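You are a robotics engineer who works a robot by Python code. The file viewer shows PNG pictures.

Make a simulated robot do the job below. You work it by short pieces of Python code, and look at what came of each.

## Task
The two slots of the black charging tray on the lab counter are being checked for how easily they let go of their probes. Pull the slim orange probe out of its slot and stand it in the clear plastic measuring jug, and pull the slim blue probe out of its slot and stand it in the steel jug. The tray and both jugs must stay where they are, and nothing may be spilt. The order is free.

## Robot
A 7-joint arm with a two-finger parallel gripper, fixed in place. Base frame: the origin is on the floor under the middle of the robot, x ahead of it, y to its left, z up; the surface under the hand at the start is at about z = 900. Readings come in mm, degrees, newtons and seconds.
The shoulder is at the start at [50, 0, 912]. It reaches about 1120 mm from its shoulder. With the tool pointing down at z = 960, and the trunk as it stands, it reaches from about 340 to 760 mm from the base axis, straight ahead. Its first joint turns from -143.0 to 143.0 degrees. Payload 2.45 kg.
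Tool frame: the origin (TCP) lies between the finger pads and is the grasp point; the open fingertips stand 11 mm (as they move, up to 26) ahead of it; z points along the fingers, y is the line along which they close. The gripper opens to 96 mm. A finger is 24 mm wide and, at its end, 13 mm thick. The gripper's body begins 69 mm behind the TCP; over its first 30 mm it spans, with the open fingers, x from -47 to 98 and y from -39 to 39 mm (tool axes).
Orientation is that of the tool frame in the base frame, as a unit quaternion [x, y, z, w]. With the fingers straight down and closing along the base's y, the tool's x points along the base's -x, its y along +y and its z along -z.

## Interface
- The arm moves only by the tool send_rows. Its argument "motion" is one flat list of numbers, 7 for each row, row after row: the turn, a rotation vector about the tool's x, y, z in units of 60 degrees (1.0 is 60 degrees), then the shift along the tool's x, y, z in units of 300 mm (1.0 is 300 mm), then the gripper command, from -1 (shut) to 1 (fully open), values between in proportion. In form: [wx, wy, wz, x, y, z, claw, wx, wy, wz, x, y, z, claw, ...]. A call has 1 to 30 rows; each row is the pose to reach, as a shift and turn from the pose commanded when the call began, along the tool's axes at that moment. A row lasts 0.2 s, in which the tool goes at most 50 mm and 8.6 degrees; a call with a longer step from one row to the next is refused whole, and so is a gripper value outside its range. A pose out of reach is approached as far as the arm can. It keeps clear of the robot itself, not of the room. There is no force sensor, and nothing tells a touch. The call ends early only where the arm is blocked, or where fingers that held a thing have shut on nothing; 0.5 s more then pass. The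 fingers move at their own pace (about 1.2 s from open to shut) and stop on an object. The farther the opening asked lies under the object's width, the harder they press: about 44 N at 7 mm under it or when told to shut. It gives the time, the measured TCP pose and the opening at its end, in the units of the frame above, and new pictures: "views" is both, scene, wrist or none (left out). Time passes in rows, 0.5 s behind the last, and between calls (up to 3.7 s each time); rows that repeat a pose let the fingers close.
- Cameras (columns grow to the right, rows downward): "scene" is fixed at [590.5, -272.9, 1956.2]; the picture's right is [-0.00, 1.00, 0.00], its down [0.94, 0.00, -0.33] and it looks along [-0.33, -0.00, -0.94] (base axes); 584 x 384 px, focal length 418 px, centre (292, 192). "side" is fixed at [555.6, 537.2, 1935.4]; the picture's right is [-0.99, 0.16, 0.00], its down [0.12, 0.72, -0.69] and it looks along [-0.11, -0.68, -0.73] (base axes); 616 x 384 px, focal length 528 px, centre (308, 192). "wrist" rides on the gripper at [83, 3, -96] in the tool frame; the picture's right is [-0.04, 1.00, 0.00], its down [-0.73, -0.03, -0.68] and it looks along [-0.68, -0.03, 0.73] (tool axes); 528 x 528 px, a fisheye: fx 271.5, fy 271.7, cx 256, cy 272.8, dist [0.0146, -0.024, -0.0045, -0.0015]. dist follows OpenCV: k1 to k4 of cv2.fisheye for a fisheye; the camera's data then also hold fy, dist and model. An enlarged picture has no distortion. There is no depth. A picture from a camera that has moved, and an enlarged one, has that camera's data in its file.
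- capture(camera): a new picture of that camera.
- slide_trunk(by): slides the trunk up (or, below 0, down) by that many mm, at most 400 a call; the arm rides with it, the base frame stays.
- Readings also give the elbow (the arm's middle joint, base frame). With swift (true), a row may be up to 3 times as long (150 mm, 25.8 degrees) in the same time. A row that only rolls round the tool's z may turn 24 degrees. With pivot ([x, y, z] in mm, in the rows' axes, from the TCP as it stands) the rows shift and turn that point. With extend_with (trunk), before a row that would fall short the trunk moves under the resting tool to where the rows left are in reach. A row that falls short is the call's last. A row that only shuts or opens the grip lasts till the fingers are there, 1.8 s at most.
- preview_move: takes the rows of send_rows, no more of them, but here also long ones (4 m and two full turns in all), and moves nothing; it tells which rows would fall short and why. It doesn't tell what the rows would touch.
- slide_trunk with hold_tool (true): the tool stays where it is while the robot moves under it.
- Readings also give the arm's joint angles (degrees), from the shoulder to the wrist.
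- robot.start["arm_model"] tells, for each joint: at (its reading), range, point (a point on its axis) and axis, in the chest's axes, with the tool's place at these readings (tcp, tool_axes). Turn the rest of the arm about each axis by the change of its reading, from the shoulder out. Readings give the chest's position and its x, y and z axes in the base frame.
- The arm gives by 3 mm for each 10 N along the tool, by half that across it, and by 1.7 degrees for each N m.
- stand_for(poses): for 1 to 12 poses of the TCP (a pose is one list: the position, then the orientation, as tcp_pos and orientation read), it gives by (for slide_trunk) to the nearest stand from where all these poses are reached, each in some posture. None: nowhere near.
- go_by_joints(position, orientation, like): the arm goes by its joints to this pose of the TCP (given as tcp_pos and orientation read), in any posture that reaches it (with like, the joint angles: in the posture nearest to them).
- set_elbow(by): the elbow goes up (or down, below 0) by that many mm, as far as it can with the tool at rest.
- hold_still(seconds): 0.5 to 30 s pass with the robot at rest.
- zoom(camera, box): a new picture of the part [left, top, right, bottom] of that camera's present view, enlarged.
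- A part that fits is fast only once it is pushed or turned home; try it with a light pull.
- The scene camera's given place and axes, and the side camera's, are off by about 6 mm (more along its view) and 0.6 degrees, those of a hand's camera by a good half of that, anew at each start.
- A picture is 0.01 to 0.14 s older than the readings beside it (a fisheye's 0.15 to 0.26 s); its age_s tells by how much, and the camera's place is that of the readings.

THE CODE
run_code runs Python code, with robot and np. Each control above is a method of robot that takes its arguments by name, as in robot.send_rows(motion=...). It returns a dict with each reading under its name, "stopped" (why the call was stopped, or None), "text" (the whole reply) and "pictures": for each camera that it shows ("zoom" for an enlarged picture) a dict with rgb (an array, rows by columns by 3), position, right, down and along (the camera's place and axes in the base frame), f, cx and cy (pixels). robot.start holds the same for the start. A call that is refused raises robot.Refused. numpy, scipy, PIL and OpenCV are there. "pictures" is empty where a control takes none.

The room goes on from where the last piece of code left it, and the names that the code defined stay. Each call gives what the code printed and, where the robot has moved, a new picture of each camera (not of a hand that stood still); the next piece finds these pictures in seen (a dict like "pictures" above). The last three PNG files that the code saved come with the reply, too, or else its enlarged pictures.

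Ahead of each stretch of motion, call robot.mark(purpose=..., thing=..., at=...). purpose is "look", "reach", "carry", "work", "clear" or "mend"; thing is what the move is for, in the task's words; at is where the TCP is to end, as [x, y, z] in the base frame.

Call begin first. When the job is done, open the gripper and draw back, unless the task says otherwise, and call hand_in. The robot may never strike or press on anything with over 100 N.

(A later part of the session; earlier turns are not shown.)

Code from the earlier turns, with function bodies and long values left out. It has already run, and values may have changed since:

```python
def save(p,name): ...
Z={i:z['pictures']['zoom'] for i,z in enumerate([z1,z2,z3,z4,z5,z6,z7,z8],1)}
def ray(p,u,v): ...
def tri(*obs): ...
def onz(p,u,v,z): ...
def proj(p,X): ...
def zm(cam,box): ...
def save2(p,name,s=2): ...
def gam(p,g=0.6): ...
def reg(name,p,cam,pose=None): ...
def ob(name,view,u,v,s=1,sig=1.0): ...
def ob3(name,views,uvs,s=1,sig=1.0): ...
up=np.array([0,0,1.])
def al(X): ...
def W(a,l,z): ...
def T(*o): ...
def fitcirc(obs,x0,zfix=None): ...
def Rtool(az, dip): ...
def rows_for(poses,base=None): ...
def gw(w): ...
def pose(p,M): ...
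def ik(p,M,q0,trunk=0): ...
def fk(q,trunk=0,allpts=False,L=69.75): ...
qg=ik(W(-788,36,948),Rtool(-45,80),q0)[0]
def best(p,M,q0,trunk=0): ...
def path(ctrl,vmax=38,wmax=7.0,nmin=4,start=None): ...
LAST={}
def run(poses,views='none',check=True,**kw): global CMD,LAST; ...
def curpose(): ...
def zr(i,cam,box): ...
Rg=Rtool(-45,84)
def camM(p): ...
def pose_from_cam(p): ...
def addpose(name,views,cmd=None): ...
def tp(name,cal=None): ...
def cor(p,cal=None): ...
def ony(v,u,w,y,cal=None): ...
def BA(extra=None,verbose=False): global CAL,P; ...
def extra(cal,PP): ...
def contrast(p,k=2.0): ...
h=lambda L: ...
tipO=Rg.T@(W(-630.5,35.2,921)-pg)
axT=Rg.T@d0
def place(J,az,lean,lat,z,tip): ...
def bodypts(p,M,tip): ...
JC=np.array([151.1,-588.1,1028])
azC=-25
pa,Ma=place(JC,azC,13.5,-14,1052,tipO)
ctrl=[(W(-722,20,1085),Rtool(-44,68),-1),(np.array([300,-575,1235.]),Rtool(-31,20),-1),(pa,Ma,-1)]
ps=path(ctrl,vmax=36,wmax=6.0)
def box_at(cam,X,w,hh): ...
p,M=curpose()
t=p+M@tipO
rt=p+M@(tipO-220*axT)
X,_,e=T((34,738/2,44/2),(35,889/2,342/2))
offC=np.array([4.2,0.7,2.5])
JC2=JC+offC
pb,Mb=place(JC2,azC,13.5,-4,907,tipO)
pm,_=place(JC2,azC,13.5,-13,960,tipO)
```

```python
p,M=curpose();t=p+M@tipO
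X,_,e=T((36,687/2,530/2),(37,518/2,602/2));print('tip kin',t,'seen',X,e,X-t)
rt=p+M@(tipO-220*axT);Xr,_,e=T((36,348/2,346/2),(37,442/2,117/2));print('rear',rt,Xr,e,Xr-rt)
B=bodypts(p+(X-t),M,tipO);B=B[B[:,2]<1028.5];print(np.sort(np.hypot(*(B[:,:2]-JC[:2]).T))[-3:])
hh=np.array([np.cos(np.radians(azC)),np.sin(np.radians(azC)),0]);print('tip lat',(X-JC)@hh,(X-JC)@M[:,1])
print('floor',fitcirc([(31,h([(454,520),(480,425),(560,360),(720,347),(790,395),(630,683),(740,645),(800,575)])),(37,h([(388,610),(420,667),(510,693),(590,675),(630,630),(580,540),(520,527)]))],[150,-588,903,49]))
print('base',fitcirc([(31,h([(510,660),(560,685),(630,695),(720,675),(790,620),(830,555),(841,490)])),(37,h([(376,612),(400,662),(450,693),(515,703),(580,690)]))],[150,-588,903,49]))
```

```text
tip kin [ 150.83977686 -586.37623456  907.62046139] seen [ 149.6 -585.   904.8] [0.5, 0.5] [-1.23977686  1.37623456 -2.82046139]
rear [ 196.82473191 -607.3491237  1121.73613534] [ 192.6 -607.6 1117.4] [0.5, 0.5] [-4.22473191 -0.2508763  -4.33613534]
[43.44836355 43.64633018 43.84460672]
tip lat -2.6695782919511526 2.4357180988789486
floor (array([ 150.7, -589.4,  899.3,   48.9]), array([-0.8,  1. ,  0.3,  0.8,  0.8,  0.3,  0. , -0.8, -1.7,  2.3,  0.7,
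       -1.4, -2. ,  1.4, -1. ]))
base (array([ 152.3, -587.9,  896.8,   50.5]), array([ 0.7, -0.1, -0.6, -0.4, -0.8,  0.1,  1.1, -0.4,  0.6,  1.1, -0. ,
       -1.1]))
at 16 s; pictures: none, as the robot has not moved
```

```python
pc=pb-3.6*up+1.5*hh
robot.mark(purpose='carry',thing='slim orange probe',at=[float(x) for x in pc])
r=run([((pb+pc)/2,Mb,-1),(pc,Mb,-1)],check=False)
robot.mark(purpose='clear',thing='slim orange probe',at=[float(x) for x in pc])
r=run([(pc,Mb,gw(64))],check=False)
zr(39,'scene',[122,102,212,186]);zr(40,'side',[340,70,460,170])
save(contrast(Z[39],2),'a.png');save(contrast(Z[40],1.6),'b.png')
```

```text
clock: 16.7
tcp_pos: [159.7, -589.0, 1060.8]
orientation: [0.163, 0.733, -0.144, 0.645]
grip_width: 40.1
joint angles: [87.2, 11.9, 28.9, 24.8, 46.6, 18.9, -134.0]
elbow: [-137.7, -310.8, 1233.4]
joints allow a turn about the tool's z of: [310.0, -40.0]
trunk travel left (down, up): [-572.0, 68.0]
chest position: [0.0, -0.2, 998.1]
chest axes: [[1.0, -0.0001, 0.0002], [0.0001, 1.0, 0.0001], [-0.0002, -0.0001, 1.0]]
stopped None err [-1.   0.9  1. ] [ 0.12 -0.2  -0.03] al [-529.4 -303.6 1060.8]
clock: 17.5
tcp_pos: [160.7, -589.1, 1059.7]
orientation: [0.162, 0.733, -0.144, 0.644]
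grip_width: 64.0
joint angles: [87.0, 11.9, 29.0, 24.8, 46.6, 18.8, -134.1]
elbow: [-137.3, -310.5, 1233.4]
joints allow a turn about the tool's z of: [310.0, -40.0]
trunk travel left (down, up): [-572.0, 68.0]
chest position: [0.1, -0.2, 998.0]
chest axes: [[1.0, 0.0, 0.0001], [0.0, 1.0, 0.0001], [-0.0001, -0.0001, 1.0]]
stopped None err [ 0.   0.8 -0.1] [ 0.07 -0.13 -0.13] al [-530.2 -302.9 1059.7]
at 18 s; pictures: scene, wrist, side, a.png, b.png
```

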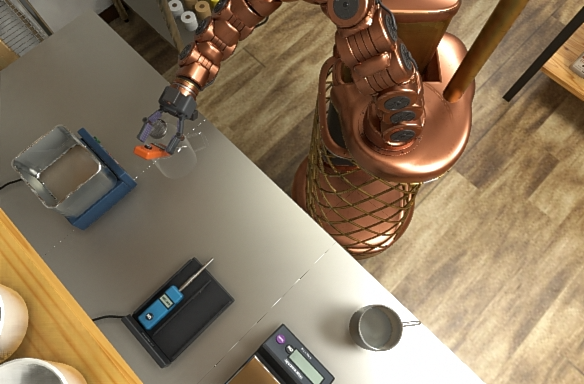

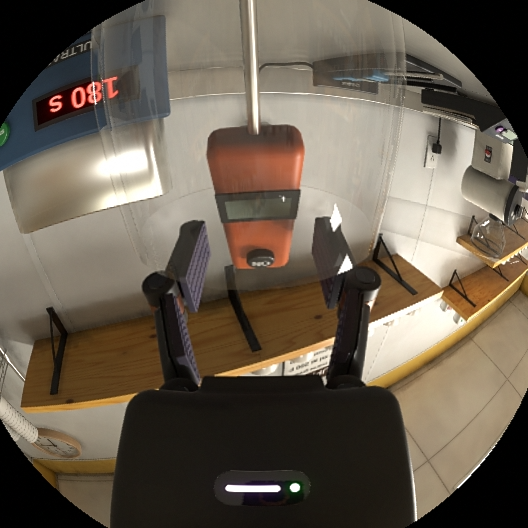

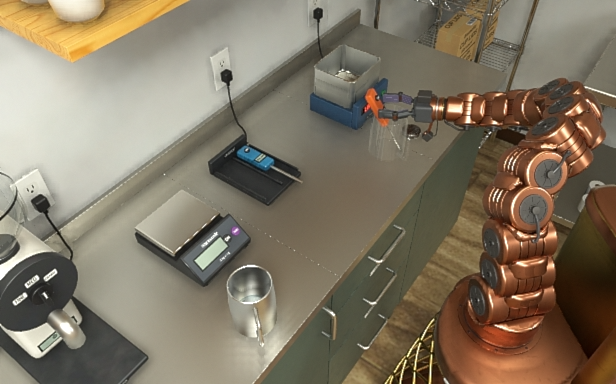

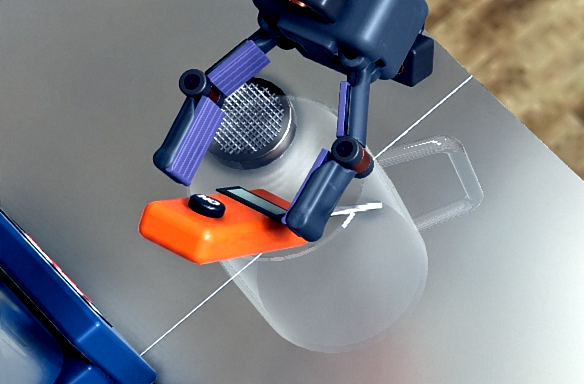

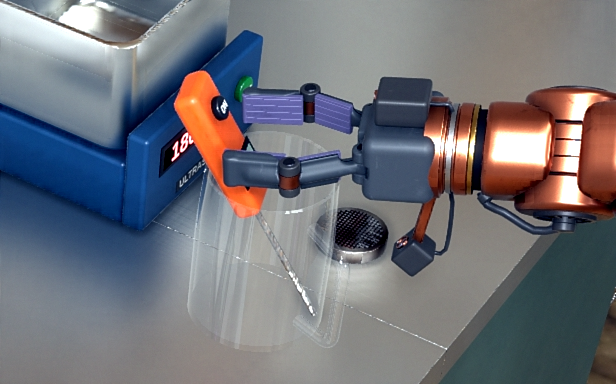

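```python
Xt,_,e=T((39,382,206),(40,314,316));Xr,_,e2=T((39,172,231),(40,190,89));ax=(Xr-Xt);print(Xt,e,Xr,e2,np.linalg.norm(ax),np.degrees(np.arccos(ax[2]/np.linalg.norm(ax))))
# point clouds for clearance checks
def grid(xs,ys,zs): return np.array([[x,y,z] for x in xs for y in ys for z in zs],float)
def handpts(w):
    L=np.linspace
    f=grid([-12,0,12],[-w/2-13,-w/2,w/2,w/2+13],L(-20,24,6));k=grid([-18,18],[-w/2-20,-w/2,w/2,w/2+20],[-35,-20])
    b=grid(L(-47,32,7),L(-40,40,7),[-69,-90,-120]);c=grid(L(72,112,5),L(-14,20,4),L(-122,-84,5));br=grid(L(30,80,5),[0],[-115])
    wr=grid([-42,0,42],[-42,0,42],[-150,-180,-212])
    return np.vstack([f,k,b,c,br,wr])
def jugpts(J,haz):
    a=np.radians(np.arange(0,360,8));o=[[J[0]+(53-5*(z-900)/130)*np.cos(t),J[1]+(53-5*(z-900)/130)*np.sin(t),z] for t in a for z in np.linspace(900,1031,16)]
    o+=[[J[0]+r_*np.cos(np.radians(haz+d_)),J[1]+r_*np.sin(np.radians(haz+d_)),z] for r_ in np.linspace(50,98,8) for z in np.linspace(920,1020,10) for d_ in (-3,3)]
    return np.array(o)
from scipy.spatial import cKDTree
u_=ax/np.linalg.norm(ax);yv=Mb[:,1];nv=np.cross(u_,yv)
orange=np.array([Xt+offC+s*u_+a*yv+b*nv for s in np.linspace(110,222,12) for a in (-20,0,20) for b in (-14,14)])
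tree=cKDTree(np.vstack([jugpts(JC2,107),orange]))
gb=W(-786,-35,948.8);preb=W(-782,-35,985)
ctrl=[(pc-35*hh+55*up,Mb,gw(64)),(np.array([170,-520,1230.]),Rtool(-28,22),gw(62)),(np.array([440,-515,1130.]),Rtool(-43,66),gw(54)),(W(-775,-35,1025),Rtool(-45,80),gw(52)),(preb,Rtool(-45,82.5),gw(52))]
ps=path(ctrl,vmax=40,wmax=6.8)
q=np.array(LAST['joint angles'])
for p,M,g in ps:
    q,e=ik(p,M,q);print(p.round(0),round(tree.query(handpts(64)@M.T+p)[0].min()),q,e)
print(len(ps))
```

```text
[ 110.1 -566.3  900.6] [0.2, 0.2] [ 209.9 -617.  1087.2] [0.7, 0.7] 217.60075827073769 30.95920697036738
[ 157. -588. 1068.] 12 [  87.8   11.6   28.6   24.7   46.2   19.  -132.5] 0.0
[ 148. -582. 1087.] 24 [  89.5   10.8   27.8   24.9   45.2   19.1 -129.7] 0.0
[ 142. -571. 1119.] 48 [  91.9    9.2   26.2   25.3   44.1   18.8 -124.6] 0.0
[ 144. -556. 1154.] 70 [  93.4    7.1   23.8   25.9   43.4   18.1 -117.8] 0.0
[ 158. -540. 1187.] 87 [  93.4    5.    20.5   26.2   43.    17.4 -109.7] 0.0
[ 187. -529. 1202.] 89 [  90.7    3.4   16.3   26.5   43.4   16.1 -100.4] 0.0
[ 221. -523. 1202.] 83 [ 86.7   2.6  11.9  26.4  43.9  15.1 -91.2] 0.0
[ 257. -519. 1195.] 82 [ 82.4   2.5   7.1  25.9  44.1  14.5 -81. ] 0.0
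[ 294. -518. 1184.] 92 [ 78.5   3.    2.2  25.   43.6  14.6 -69.9] 0.0
[ 330. -517. 1171.] 104 [ 75.7   3.9  -2.4  23.6  42.2  15.4 -58.3] 0.0
[ 365. -518. 1155.] 123 [ 74.1   5.3  -6.5  21.6  39.6  16.8 -46.3] 0.0
[ 400. -521. 1139.] 140 [ 73.5   7.2  -9.6  19.   35.7  18.7 -34.4] 0.0
[ 433. -526. 1119.] 161 [ 73.    9.6 -11.5  15.8  30.2  21.1 -23.2] 0.0
[ 463. -534. 1097.] 182 [ 71.6  12.6 -11.8  12.2  23.4  23.8 -13.6] 0.0
[ 487. -548. 1070.] 200 [ 68.9  15.9 -10.6   8.6  16.3  26.5  -7.4] 0.0
[ 507. -562. 1040.] 211 [64.5 19.5 -8.2  4.9  9.6 29.5 -4.1] 0.0
[ 521. -572. 1012.] 217 [59.4 22.7 -5.3  1.3  4.7 32.3 -3.3] 0.0
[ 527. -577.  993.] 220 [56.3 24.6 -3.5 -0.9  2.6 33.9 -3.7] 0.0
[ 528. -578.  985.] 221 [55.4 25.2 -3.  -1.6  2.1 34.3 -3.9] 0.0
19
at 18 s; pictures: none, as the robot has not moved
```

```python
gb=W(-784,-34.9,949.2)
ctrl=[(pc-35*hh+55*up,Mb,gw(64)),(np.array([170,-520,1230.]),Rtool(-28,22),gw(62)),(np.array([440,-515,1130.]),Rtool(-43,66),gw(52)),(W(-774,-34.9,1020),Rtool(-45,80),gw(52)),(W(-782,-34.9,975),Rtool(-45,83),gw(52)),(gb+5*up,Rg,gw(52))]
ps=path(ctrl,vmax=40,wmax=6.8)+[(gb+1.5*up,Rg,gw(52)),(gb,Rg,gw(52))]
print([al(p) for p,M,g in ps[-7:]])
robot.mark(purpose='reach',thing='slim blue probe',at=[float(x) for x in gb])
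r=run(ps)
zr(41,'wrist',[160,130,360,330]);zr(42,'side',[220,125,290,180])
save2(gam(Z[41],.7),'a.png');save2(gam(Z[42],.7),'b.png')
```

```text
[array([-750.4,  -39.3, 1044.7]), array([-771.8,  -35.7, 1013.5]), array([-780.6,  -34.9,  981.9]), array([-783.2,  -34.9,  961.8]), array([-784. ,  -34.9,  954.2]), array([-784. ,  -34.9,  950.7]), array([-784. ,  -34.9,  949.2])]
clock: 22.5
tcp_pos: [530.2, -578.7, 949.9]
orientation: [0.383, 0.922, -0.02, 0.05]
grip_width: 52.1
joint angles: [57.9, 26.4, -4.7, -1.9, 2.3, 34.1, -2.7]
elbow: [355.7, -387.9, 1193.8]
joints allow a turn about the tool's z of: [180.0, -170.0]
trunk travel left (down, up): [-572.0, 68.0]
chest position: [0.3, -0.0, 996.4]
chest axes: [[1.0, 0.0002, 0.0001], [-0.0002, 1.0, 0.0001], [-0.0001, -0.0001, 1.0]]
stopped None err [0.5 0.3 0.7] [-0.07 -0.17  0.12] al [-784.1  -34.3  949.9]
at 23 s; pictures: scene, wrist, side, a.png, b.png
```

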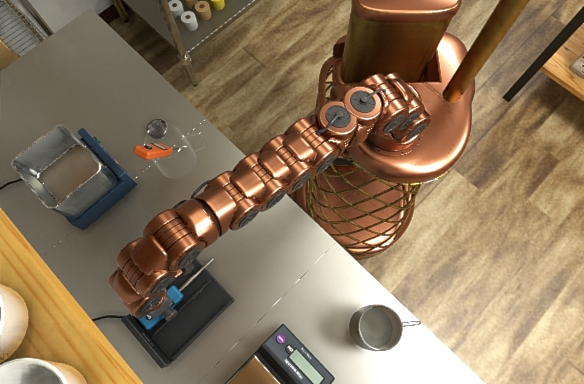

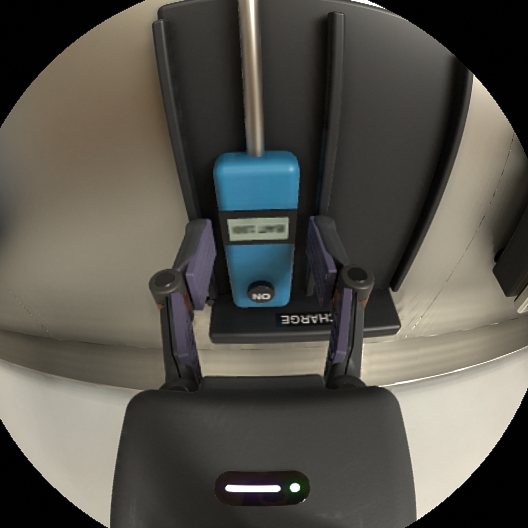

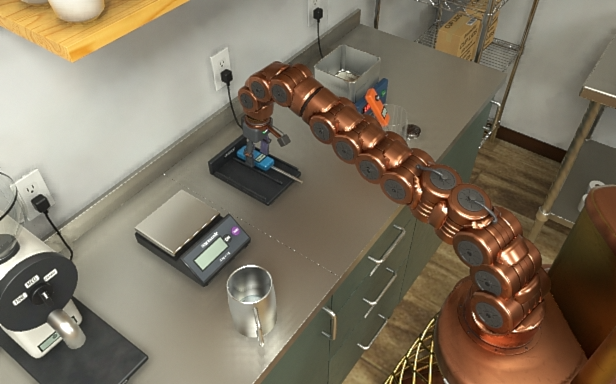

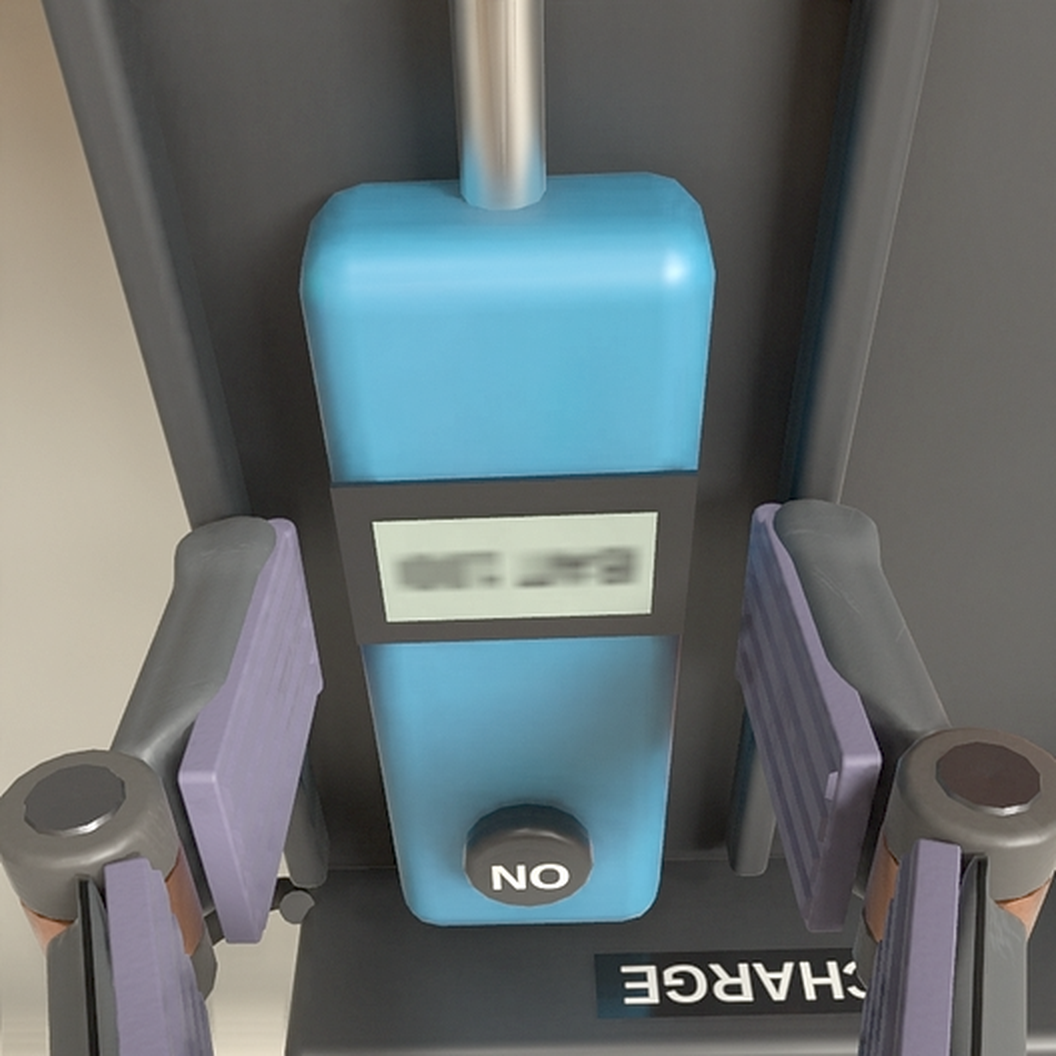

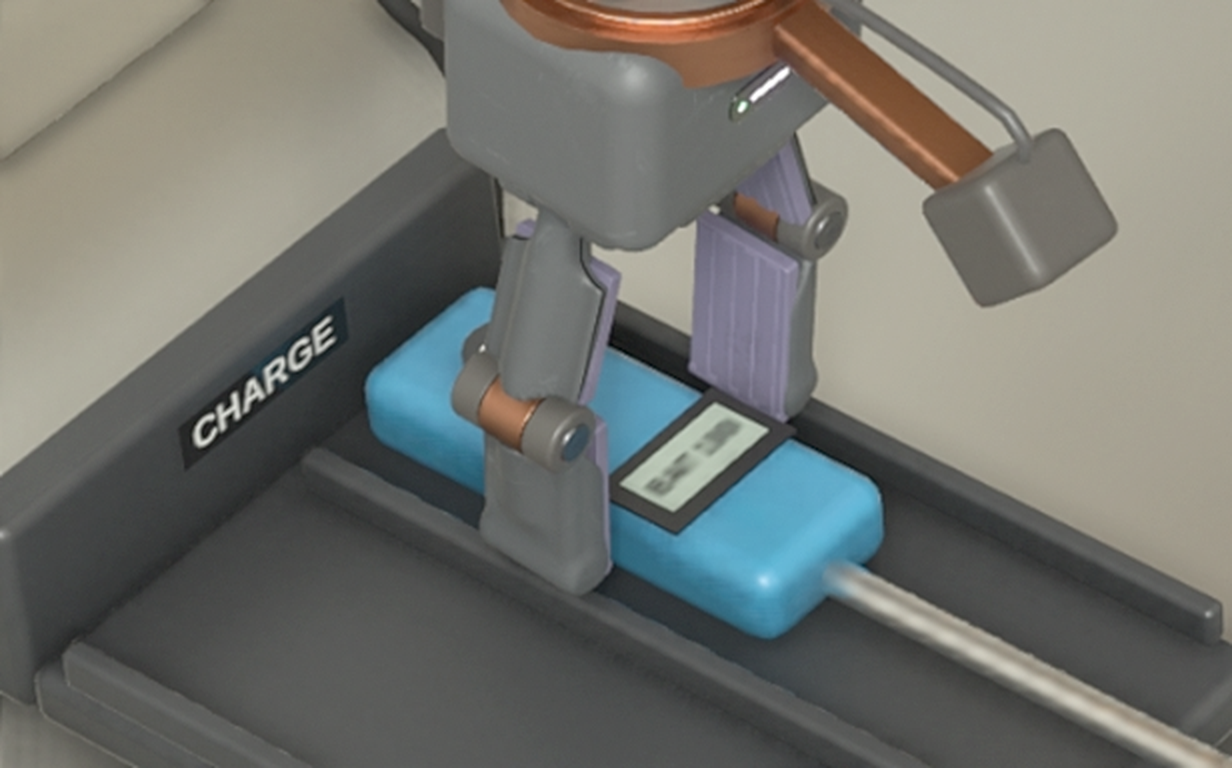

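```python
gb2=W(-784,-35.5,949.0)
r=run([(gb2,Rg,gw(46)),(gb2,Rg,-1)],check=False)
if 36<r['grip_width']<43:
    e=W(-768,-35.5,966)
    robot.mark(purpose='work',thing='slim blue probe',at=[float(x) for x in e])
    r=run(path([(W(-774,-35.5,952),Rg,-1),(e,Rg,-1)],vmax=10,nmin=4))
zr(43,'wrist',[160,130,360,330]);zr(44,'side',[200,125,310,215]);zr(45,'side',[215,255,290,345])
save(gam(Z[43],.7),'a.png');save(gam(Z[44],.7),'b.png');save2(Z[45],'c.png')
```

```text
clock: 23.9
tcp_pos: [530.6, -578.7, 948.7]
orientation: [0.383, 0.922, -0.019, 0.05]
grip_width: 40.3
joint angles: [57.8, 26.5, -4.7, -2.1, 2.3, 34.2, -2.8]
elbow: [352.1, -389.7, 1188.5]
joints allow a turn about the tool's z of: [180.0, -170.0]
trunk travel left (down, up): [-572.0, 68.0]
chest position: [0.4, -0.0, 996.4]
chest axes: [[1.0, 0.0, 0.0], [0.0, 1.0, 0.0001], [0.0, -0.0001, 1.0]]
stopped None err [ 1.3  0.8 -0.3] [-0.17 -0.13  0.13] al [-784.4  -34.   948.7]
clock: 25.5
tcp_pos: [517.3, -567.8, 966.8]
orientation: [0.383, 0.922, -0.019, 0.05]
grip_width: 40.3
joint angles: [58.5, 23.6, -4.9, 2.0, 3.9, 31.7, -3.3]
elbow: [344.1, -377.2, 1232.1]
joints allow a turn about the tool's z of: [180.0, -170.0]
trunk travel left (down, up): [-572.0, 68.0]
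chest position: [0.4, -0.0, 996.4]
chest axes: [[1.0, 0.0, 0.0], [0.0, 1.0, 0.0001], [0.0, -0.0001, 1.0]]
stopped None err [-0.7  0.4  0.8] [-0.17 -0.13  0.13] al [-767.3  -35.7  966.8]
at 25 s; pictures: scene, wrist, side, a.png, b.png, c.png
```

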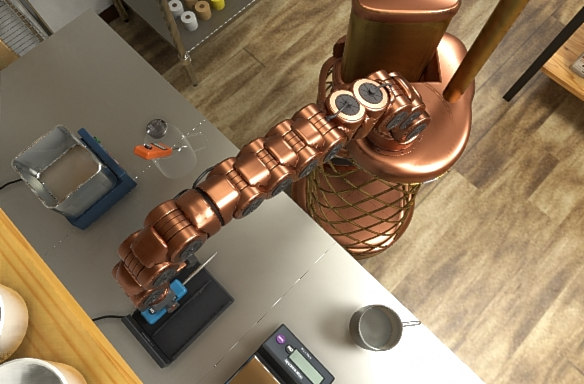

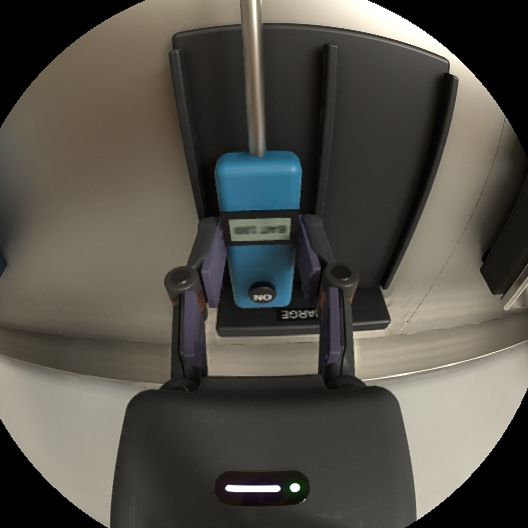

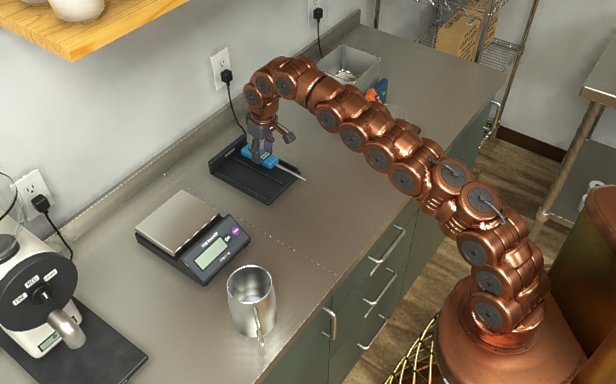

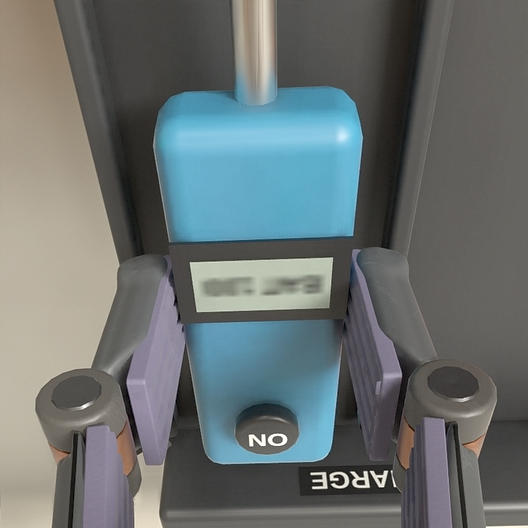

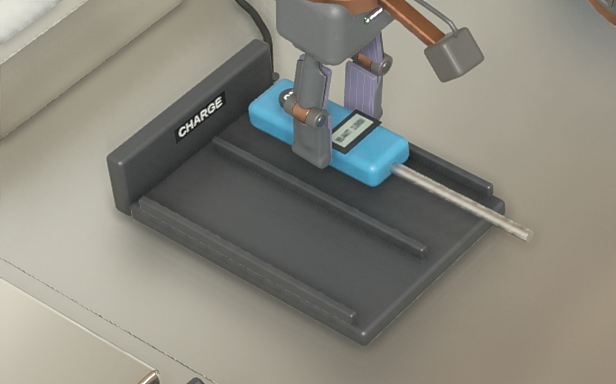

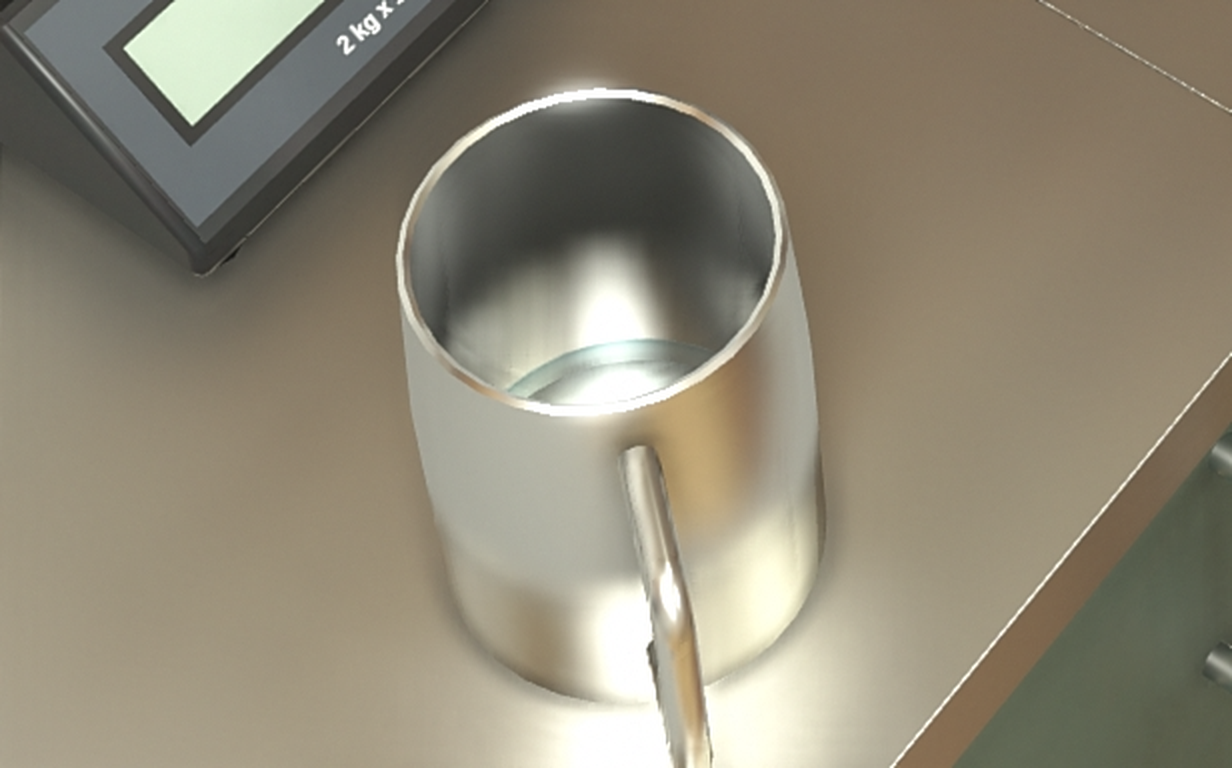

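```python
steel=[(6,[(161,195),(381,200),(270,77),(272,310),(194,108),(347,109),(193,275),(347,279)]),(45,h([(403,260),(440,168),(520,109),(600,94),(680,105),(750,152),(783,225),(755,322),(690,381),(590,411),(500,396),(432,345)]))]
print('rim',fitcirc(steel,[585,-88,1030,45]))
JS=np.array([585.,-88.3,1029.5])
for z in (902,905,910,915): print(z,[np.hypot(*(onz(cor(v),u,w,z)-JS)[:2]).round(1) for v,u,w in [(45,640/2,361/2),(45,560/2,378/2),(6,312,200),(6,290,135),(45,640/2,339/2),(6,324,200),(6,297,130)]])
print('handle',T((6,468,167),(45,670/2,600/2),(8,436,325)))
tipB=tipO.copy()
tree=cKDTree(jugpts(JS,97))
for az in (-45,-50,-55,-60,-65):
    p,M=place(JS,az,27.5,-40,905,tipB);B=bodypts(p,M,tipB);B=B[B[:,2]<1030]
    H=handpts(56);dd=tree.query(H@M.T+p)[0];cam=H[:,0]>60
    print(az,p.round(0),np.hypot(*(B[:,:2]-JS[:2]).T).max().round(1),'fingers',dd[H[:,2]>-40].min().round(),'body',dd[(H[:,2]<-40)&~cam].min().round(),'cam',dd[cam].min().round(),best(p,M,qg))
```

```text
rim (array([ 584.8,  -88.3, 1029.5,   45.5]), array([-0.3, -0.5,  0.8, -0.6, -0.5,  2. ,  0.7, -1.9,  0.8,  0.5,  0.5,
       -0.5, -0.4, -0.5, -0.3, -0.6, -0.3,  0.2,  0.3,  0.4]))
902 [np.float64(49.5), np.float64(50.0), np.float64(44.5), np.float64(45.6), np.float64(56.4), np.float64(50.1), np.float64(49.7)]
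905 [np.float64(47.5), np.float64(48.2), np.float64(43.8), np.float64(45.0), np.float64(54.4), np.float64(49.4), np.float64(49.1)]
910 [np.float64(44.3), np.float64(45.0), np.float64(42.7), np.float64(44.1), np.float64(51.2), np.float64(48.3), np.float64(48.2)]
915 [np.float64(41.1), np.float64(42.0), np.float64(41.6), np.float64(43.2), np.float64(48.0), np.float64(47.1), np.float64(47.2)]
handle (array([ 575.2,   -1.2, 1011.7]), array([-407.6,  405.9, 1011.7]), [1.2, 1.1, 0.2])
-45 [ 589.  -93. 1055.] 42.2 fingers 4.0 body 29.0 cam 40.0 ([-9, 6, -29, 34, -71, 5, 156], np.float64(13.8), 0.0)
-50 [ 589.  -93. 1055.] 42.2 fingers 4.0 body 29.0 cam 32.0 ([-9, 7, -26, 32, -58, 8, 141], np.float64(19.1), 0.0)
-55 [ 588.  -93. 1055.] 42.2 fingers 4.0 body 29.0 cam 24.0 ([-9, 7, -24, 31, -52, 11, 134], np.float64(24.4), 0.0)
-60 [ 588.  -94. 1055.] 42.2 fingers 4.0 body 29.0 cam 15.0 ([-9, 8, -21, 30, -50, 14, 132], np.float64(29.8), 0.0)
-65 [ 588.  -94. 1055.] 42.2 fingers 4.0 body 29.0 cam 7.0 ([-9, 9, -18, 28, -50, 17, 130], np.float64(35.1), 0.0)
at 25 s; pictures: none, as the robot has not moved
```

```python
zr(46,'scene',[345,296,409,360]);zr(47,'side',[222,275,286,339])
def avg(cam,box,n=5):
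    L=[zm(cam,box) for _ in range(n)];q=dict(L[0]);q['rgb']=np.mean([a['rgb'] for a in L],0);return q
a=avg('scene',[345,296,409,360]);b=avg('side',[222,275,286,339])
a['rgb']=np.clip((a['rgb']-30)*2.4,0,255);save2(a,'a.png');b['rgb']=255*(b['rgb']/255)**2;save2(b,'b.png')
```

```text
at 25 s; pictures: a.png, b.png
```

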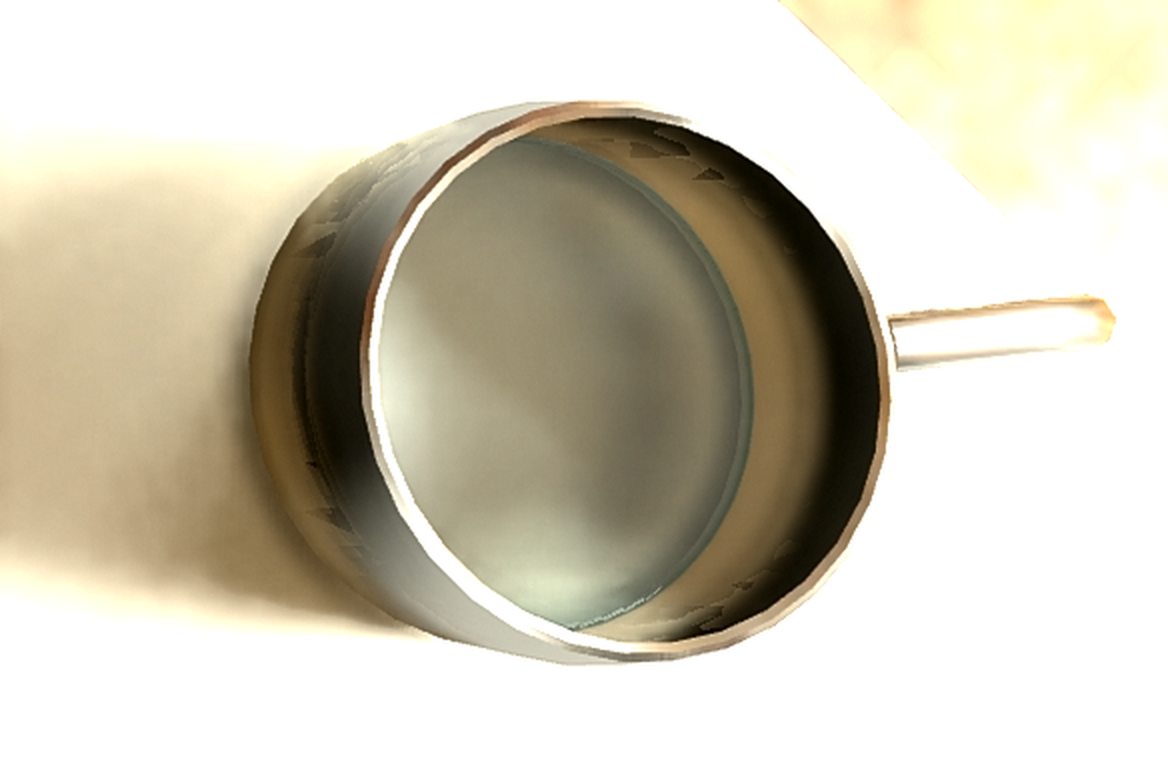

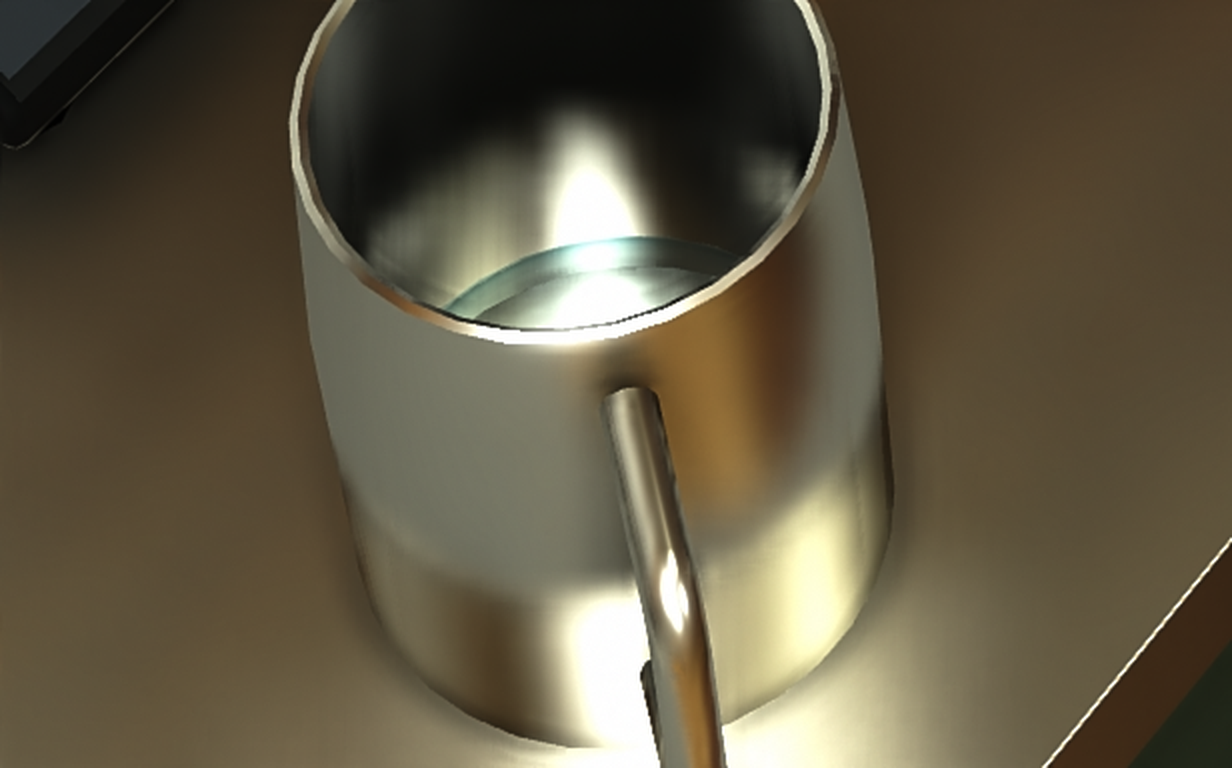

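```python
print('rim',fitcirc([(46,h([(370,380),(884,400),(600,109),(640,651),(450,172),(440,550),(820,565)])),(47,h([(299,130),(829,90),(545,337),(400,297),(710,291),(800,200),(325,225)]))],[585,-88,1030,45]))
for z in (902,904,906,908,912,916): print(z,'floor',[float(np.hypot(*(onz(cor(v),u/2,w/2,z)-JS)[:2]).round(1)) for v,u,w in [(47,640,267),(47,530,287),(46,739,400),(46,700,255),(46,705,520)]],'liquid',[float(np.hypot(*(onz(cor(v),u/2,w/2,z)-JS)[:2]).round(1)) for v,u,w in [(47,635,237),(47,520,260),(46,753,400),(46,711,252),(46,716,527)]])
azS=-53;hs=np.array([np.cos(np.radians(azS)),np.sin(np.radians(azS)),0])
pa2,Ms=place(JS,azS,26,5,1054,tipB);pm2,_=place(JS,azS,26,-28,950,tipB);pb2,_=place(JS,azS,26,-38,910,tipB)
ctrl=[(W(-745,-25,1060),Rtool(-45,74),-1),(np.array([585,-300,1225.]),Rtool(-52,32),-1),(pa2,Ms,-1)]
ps=path(ctrl,vmax=36,wmax=6.0);ps2=path([(pm2,Ms,-1),(pb2,Ms,-1)],vmax=22,start=ps[-1])
q=np.array(LAST['joint angles'])
for p,M,g in ps+ps2:
    q,e=ik(p,M,q);t=p+M@tipB;rod=np.array([p+M@(tipB-s*axT) for s in range(0,111,5)]);A=np.array([al(x) for x in fk(q,0,True)[2]])
    sh=np.hypot(np.maximum(A[:,0]+745,0),np.maximum(1465-A[:,2],0)).min()
    print(p.round(0),'tip',t.round(0),'rod',round(tree.query(rod)[0].min()),'body',round(tree.query(bodypts(p,M,tipB))[0].min()),'hand',round(tree.query(handpts(40)@M.T+p)[0].min()),'shelf',round(sh),q,e)
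print(len(ps),len(ps2),robot.preview_move(motion=rows_for((ps+ps2[1::2]+ps2[-1:])[:30]))['text'])
```

```text
rim (array([ 584.7,  -88.9, 1028.1,   45. ]), array([-0.2,  0.1,  1.2, -0.8,  0.6, -1. , -1.2,  1.3, -0.7,  0.2,  0.4,
       -0.2, -0.6,  1. ]))
902 floor [49.6, 50.1, 46.8, 48.3, 45.6] liquid [56.3, 56.5, 49.6, 50.6, 48.1]
904 floor [48.3, 48.8, 46.4, 48.0, 45.2] liquid [55.0, 55.2, 49.1, 50.1, 47.7]
906 floor [47.0, 47.5, 45.9, 47.6, 44.9] liquid [53.7, 54.0, 48.7, 49.8, 47.3]
908 floor [45.7, 46.3, 45.5, 47.1, 44.5] liquid [52.4, 52.7, 48.3, 49.4, 46.9]
912 floor [43.2, 43.7, 44.6, 46.4, 43.7] liquid [49.9, 50.2, 47.4, 48.6, 46.2]
916 floor [40.6, 41.2, 43.8, 45.6, 43.1] liquid [47.2, 47.6, 46.5, 47.8, 45.4]
[ 517. -566.  974.] tip [ 409. -457.  943.] rod 357 body 389 hand 355 shelf 231 [59.2 22.9 -5.5  2.7  4.4 31.1 -3.2] 0.0
[ 516. -559.  993.] tip [ 409. -451.  957.] rod 353 body 384 hand 348 shelf 218 [61.  21.1 -6.8  4.7  6.6 29.4 -2.9] 0.0
[ 517. -544. 1022.] tip [ 412. -438.  975.] rod 340 body 371 hand 335 shelf 202 [62.6 18.3 -8.4  7.6 10.1 26.7 -2.8] 0.0
[ 520. -524. 1052.] tip [ 419. -420.  993.] rod 322 body 353 hand 316 shelf 199 [62.8 15.4 -9.8 10.7 14.  23.9 -2.9] 0.0
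[ 525. -500. 1079.] tip [ 429. -400. 1007.] rod 300 body 330 hand 294 shelf 206 [ 61.7  12.8 -10.8  13.4  17.6  21.1  -3. ] 0.0
[ 532. -474. 1103.] tip [ 441. -378. 1020.] rod 275 body 307 hand 271 shelf 219 [ 59.6  10.4 -11.7  15.9  20.7  18.6  -2.6] 0.0
[ 540. -447. 1125.] tip [ 455. -355. 1031.] rod 248 body 284 hand 247 shelf 228 [ 56.8   8.3 -12.7  18.   23.4  16.2  -1.6] 0.0
[ 548. -418. 1145.] tip [ 471. -331. 1040.] rod 221 body 261 hand 222 shelf 245 [ 53.5   6.5 -14.   19.9  25.8  14.1   0.3] 0.0
[ 557. -388. 1163.] tip [ 487. -307. 1049.] rod 193 body 239 hand 199 shelf 261 [ 49.9   4.9 -15.6  21.4  28.   12.2   3.1] 0.0
[ 566. -356. 1178.] tip [ 503. -282. 1055.] rod 164 body 218 hand 176 shelf 274 [ 46.    3.5 -17.8  22.7  30.   10.6   6.9] 0.0
[ 574. -323. 1190.] tip [ 518. -255. 1060.] rod 135 body 197 hand 155 shelf 292 [ 42.    2.3 -20.5  23.8  31.9   9.4  11.6] 0.0
[ 582. -289. 1199.] tip [ 533. -228. 1063.] rod 106 body 178 hand 138 shelf 295 [ 37.9   1.3 -23.8  24.5  33.6   8.7  17.2] 0.0
[ 590. -254. 1205.] tip [ 546. -199. 1065.] rod 77 body 160 hand 124 shelf 300 [ 33.9   0.6 -27.6  24.9  35.1   8.5  23.8] 0.0
[ 597. -218. 1208.] tip [ 559. -170. 1064.] rod 50 body 144 hand 116 shelf 307 [ 30.3  -0.  -31.7  24.9  36.1   8.8  31.1] 0.0
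[ 604. -183. 1209.] tip [ 571. -141. 1061.] rod 31 body 131 hand 110 shelf 319 [ 27.1  -0.5 -35.7  24.6  36.5   9.6  38.8] 0.0
[ 609. -152. 1207.] tip [ 581. -115. 1058.] rod 34 body 123 hand 104 shelf 331 [ 21.6   0.1 -36.   24.6  24.5   9.8  52.8] 0.0
[ 612. -133. 1206.] tip [ 586.  -98. 1055.] rod 45 body 120 hand 101 shelf 338 [ 18.5   0.5 -36.   24.6  17.   10.2  61.1] 0.0
[ 613. -126. 1205.] tip [ 588.  -92. 1054.] rod 49 body 118 hand 100 shelf 342 [ 17.3   0.7 -36.   24.5  14.5  10.4  64.1] 0.0
[ 612. -125. 1200.] tip [ 587.  -91. 1049.] rod 48 body 114 hand 96 shelf 346 [ 16.4   0.8 -36.   24.8  13.6  10.3  65.3] 0.0
[ 610. -122. 1189.] tip [ 585.  -88. 1038.] rod 46 body 102 hand 86 shelf 357 [ 14.2   1.2 -36.   25.4  11.4   9.9  68.3] 0.0
[ 607. -118. 1172.] tip [ 582.  -84. 1021.] rod 43 body 84 hand 72 shelf 374 [ 10.8   1.8 -36.   26.4   8.    9.3  73.3] 0.0
[ 603. -113. 1152.] tip [ 578.  -79. 1001.] rod 38 body 64 hand 59 shelf 395 [  7.4   2.6 -36.   27.4   4.1   8.8  79.2] 0.0
[ 600. -108. 1132.] tip [574. -74. 981.] rod 32 body 44 hand 43 shelf 413 [  4.2   3.3 -36.   28.3   0.    8.3  85.4] 0.0
[ 596. -103. 1112.] tip [571. -69. 962.] rod 27 body 26 hand 31 shelf 433 [  1.3   4.1 -36.   29.1  -4.    7.9  91.8] 0.0
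[ 593.  -98. 1093.] tip [567. -65. 942.] rod 22 body 14 hand 29 shelf 451 [ -1.3   4.9 -36.   29.8  -8.2   7.5  98.5] 0.0
[ 590.  -95. 1076.] tip [564. -61. 925.] rod 18 body 11 hand 26 shelf 469 [ -3.4   5.7 -36.   30.4 -11.8   7.3 104.5] 0.0
[ 588.  -92. 1065.] tip [563. -59. 914.] rod 16 body 9 hand 16 shelf 480 [ -4.5   6.2 -36.   30.7 -14.    7.2 108.2] 0.0
[ 587.  -92. 1061.] tip [562. -58. 910.] rod 15 body 8 hand 13 shelf 484 [ -4.9   6.4 -36.   30.8 -14.8   7.1 109.6] 0.0
18 10 every row is in reach
at 25 s; pictures: scene, wrist, side
```

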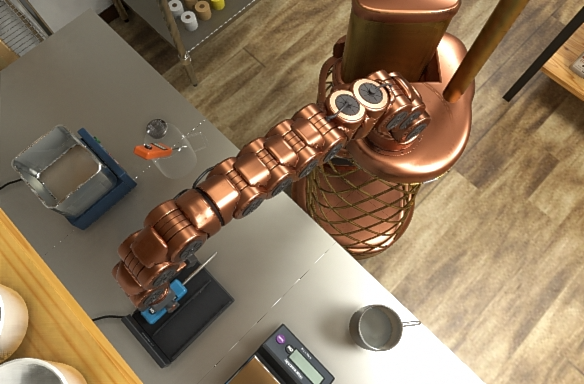

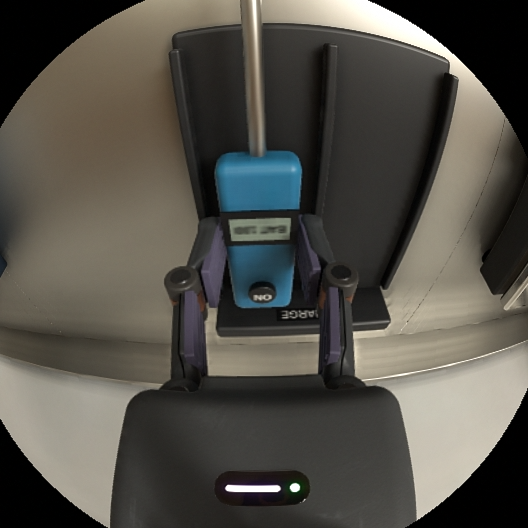

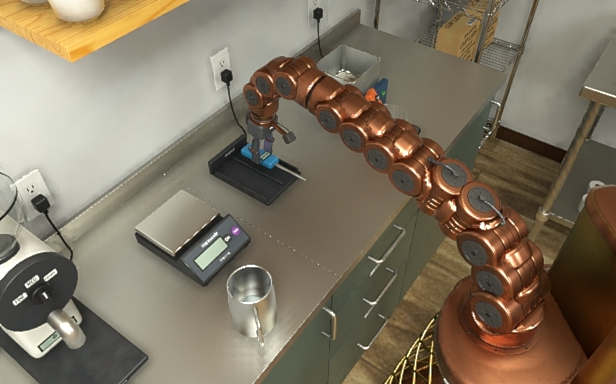

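```python
pa2,Ms=place(JS,azS,25,5,1054,tipB);pm2,_=place(JS,azS,25,-30,950,tipB);pb2,_=place(JS,azS,25,-37,912,tipB)
var={}
for a1,d1,l1,a2,d2 in [(-45,74,-25,-52,32),(-52,76,-20,-56,32),(-55,76,-20,-62,40),(-52,78,-15,-58,50),(-58,76,-20,-68,45)]:
    ctrl=[(W(-745,l1,1060),Rtool(a1,d1),-1),(np.array([585,-300,1220.]),Rtool(a2,d2),-1),(pa2,Ms,-1)]
    ps=path(ctrl,vmax=36,wmax=6.0);ps2=path([(pm2,Ms,-1),(pb2,Ms,-1)],vmax=22,start=ps[-1])
    Q=[np.array(LAST['joint angles'])]
    for p,M,g in ps+ps2: Q.append(ik(p,M,Q[-1])[0])
    Q=np.array(Q);var[(a1,a2)]=ps
    print(a1,d1,a2,d2,np.abs(np.diff(Q,axis=0)).sum(0).round(),np.abs(np.diff(Q,axis=0)).max(0).round(),Q[len(ps)],Q[-1])
```

```text
-45 74 -52 32 [ 73.  31.  31.  30.  88.  28. 116.] [ 6.  3.  4.  3. 14.  3. 15.] [ 15.9   0.8 -36.   24.9  11.8  10.2  66.9] [ -5.7   6.4 -36.   31.  -17.4   7.3 112.4]
-52 76 -56 32 [ 71.  31.  31.  29.  78.  27. 116.] [ 6.  3.  4.  3. 11.  3. 12.] [ 15.9   0.8 -36.   24.9  11.8  10.2  66.9] [ -5.7   6.4 -36.   31.  -17.4   7.3 112.4]
-55 76 -62 40 [ 70.  30.  31.  29.  68.  24. 116.] [6. 3. 4. 3. 8. 2. 8.] [ 15.9   0.8 -36.   24.9  11.8  10.2  66.9] [ -5.7   6.4 -36.   31.  -17.4   7.3 112.4]
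-52 78 -58 50 [ 69.  30.  31.  29.  71.  24. 116.] [ 5.  2.  5.  2. 10.  2. 11.] [ 15.9   0.8 -36.   24.9  11.8  10.2  66.9] [ -5.7   6.4 -36.   31.  -17.4   7.3 112.4]
-58 76 -68 45 [ 69.  30.  31.  29.  60.  24. 116.] [5. 2. 4. 2. 8. 2. 8.] [ 15.9   0.8 -36.   24.9  11.8  10.2  66.9] [ -5.7   6.4 -36.   31.  -17.4   7.3 112.4]
at 25 s; pictures: none, as the robot has not moved
```

```python
ctrl=[(W(-745,-25,1060),Rtool(-50,76),-1),(np.array([585,-300,1222.]),Rtool(-59,40),-1),(pa2,Ms,-1)]
ps=path(ctrl,vmax=36,wmax=6.0)
print(min(tree.query(p+M@tipB)[0] for p,M,g in ps))
robot.mark(purpose='carry',thing='slim blue probe',at=[float(x) for x in pb2])
r=run(ps)
zr(48,'scene',[325,284,445,384]);zr(49,'side',box_at('side',JS+70*up,200,190))
save2(Z[48],'a.png');save2(Z[49],'b.png')
p,M=curpose();t=p+M@tipB;rt=p+M@(tipB-220*axT)
print(t,proj(cor(48),t)*2,proj(cor(49),t)*2,rt,proj(cor(48),rt)*2,proj(cor(49),rt)*2)
```

```text
31.74471505401098
clock: 29.4
tcp_pos: [612.9, -122.0, 1207.4]
orientation: [0.362, 0.728, -0.261, 0.52]
grip_width: 40.3
joint angles: [16.3, 0.7, -36.2, 24.6, 12.3, 10.4, 66.4]
elbow: [265.9, 176.5, 1316.4]
joints allow a turn about the tool's z of: [100.0, -290.0]
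trunk travel left (down, up): [-572.0, 68.0]
chest position: [0.5, 0.2, 996.4]
chest axes: [[1.0, 0.0, -0.0001], [0.0, 1.0, -0.0002], [0.0001, 0.0002, 1.0]]
stopped None err [1.1 1.8 1.8] [ 0.09 -0.18 -0.18] al [-519.7  347.1 1207.4]
[ 589.00699641  -91.15884191 1055.65795788] [562.56015324 352.15375092] [615.47749123 435.36314906] [ 645.12617785 -164.51946437 1255.32983008] [417.55270879 640.67853428] [440.31402012  64.51440748]
at 29 s; pictures: scene, wrist, side, a.png, b.png
```

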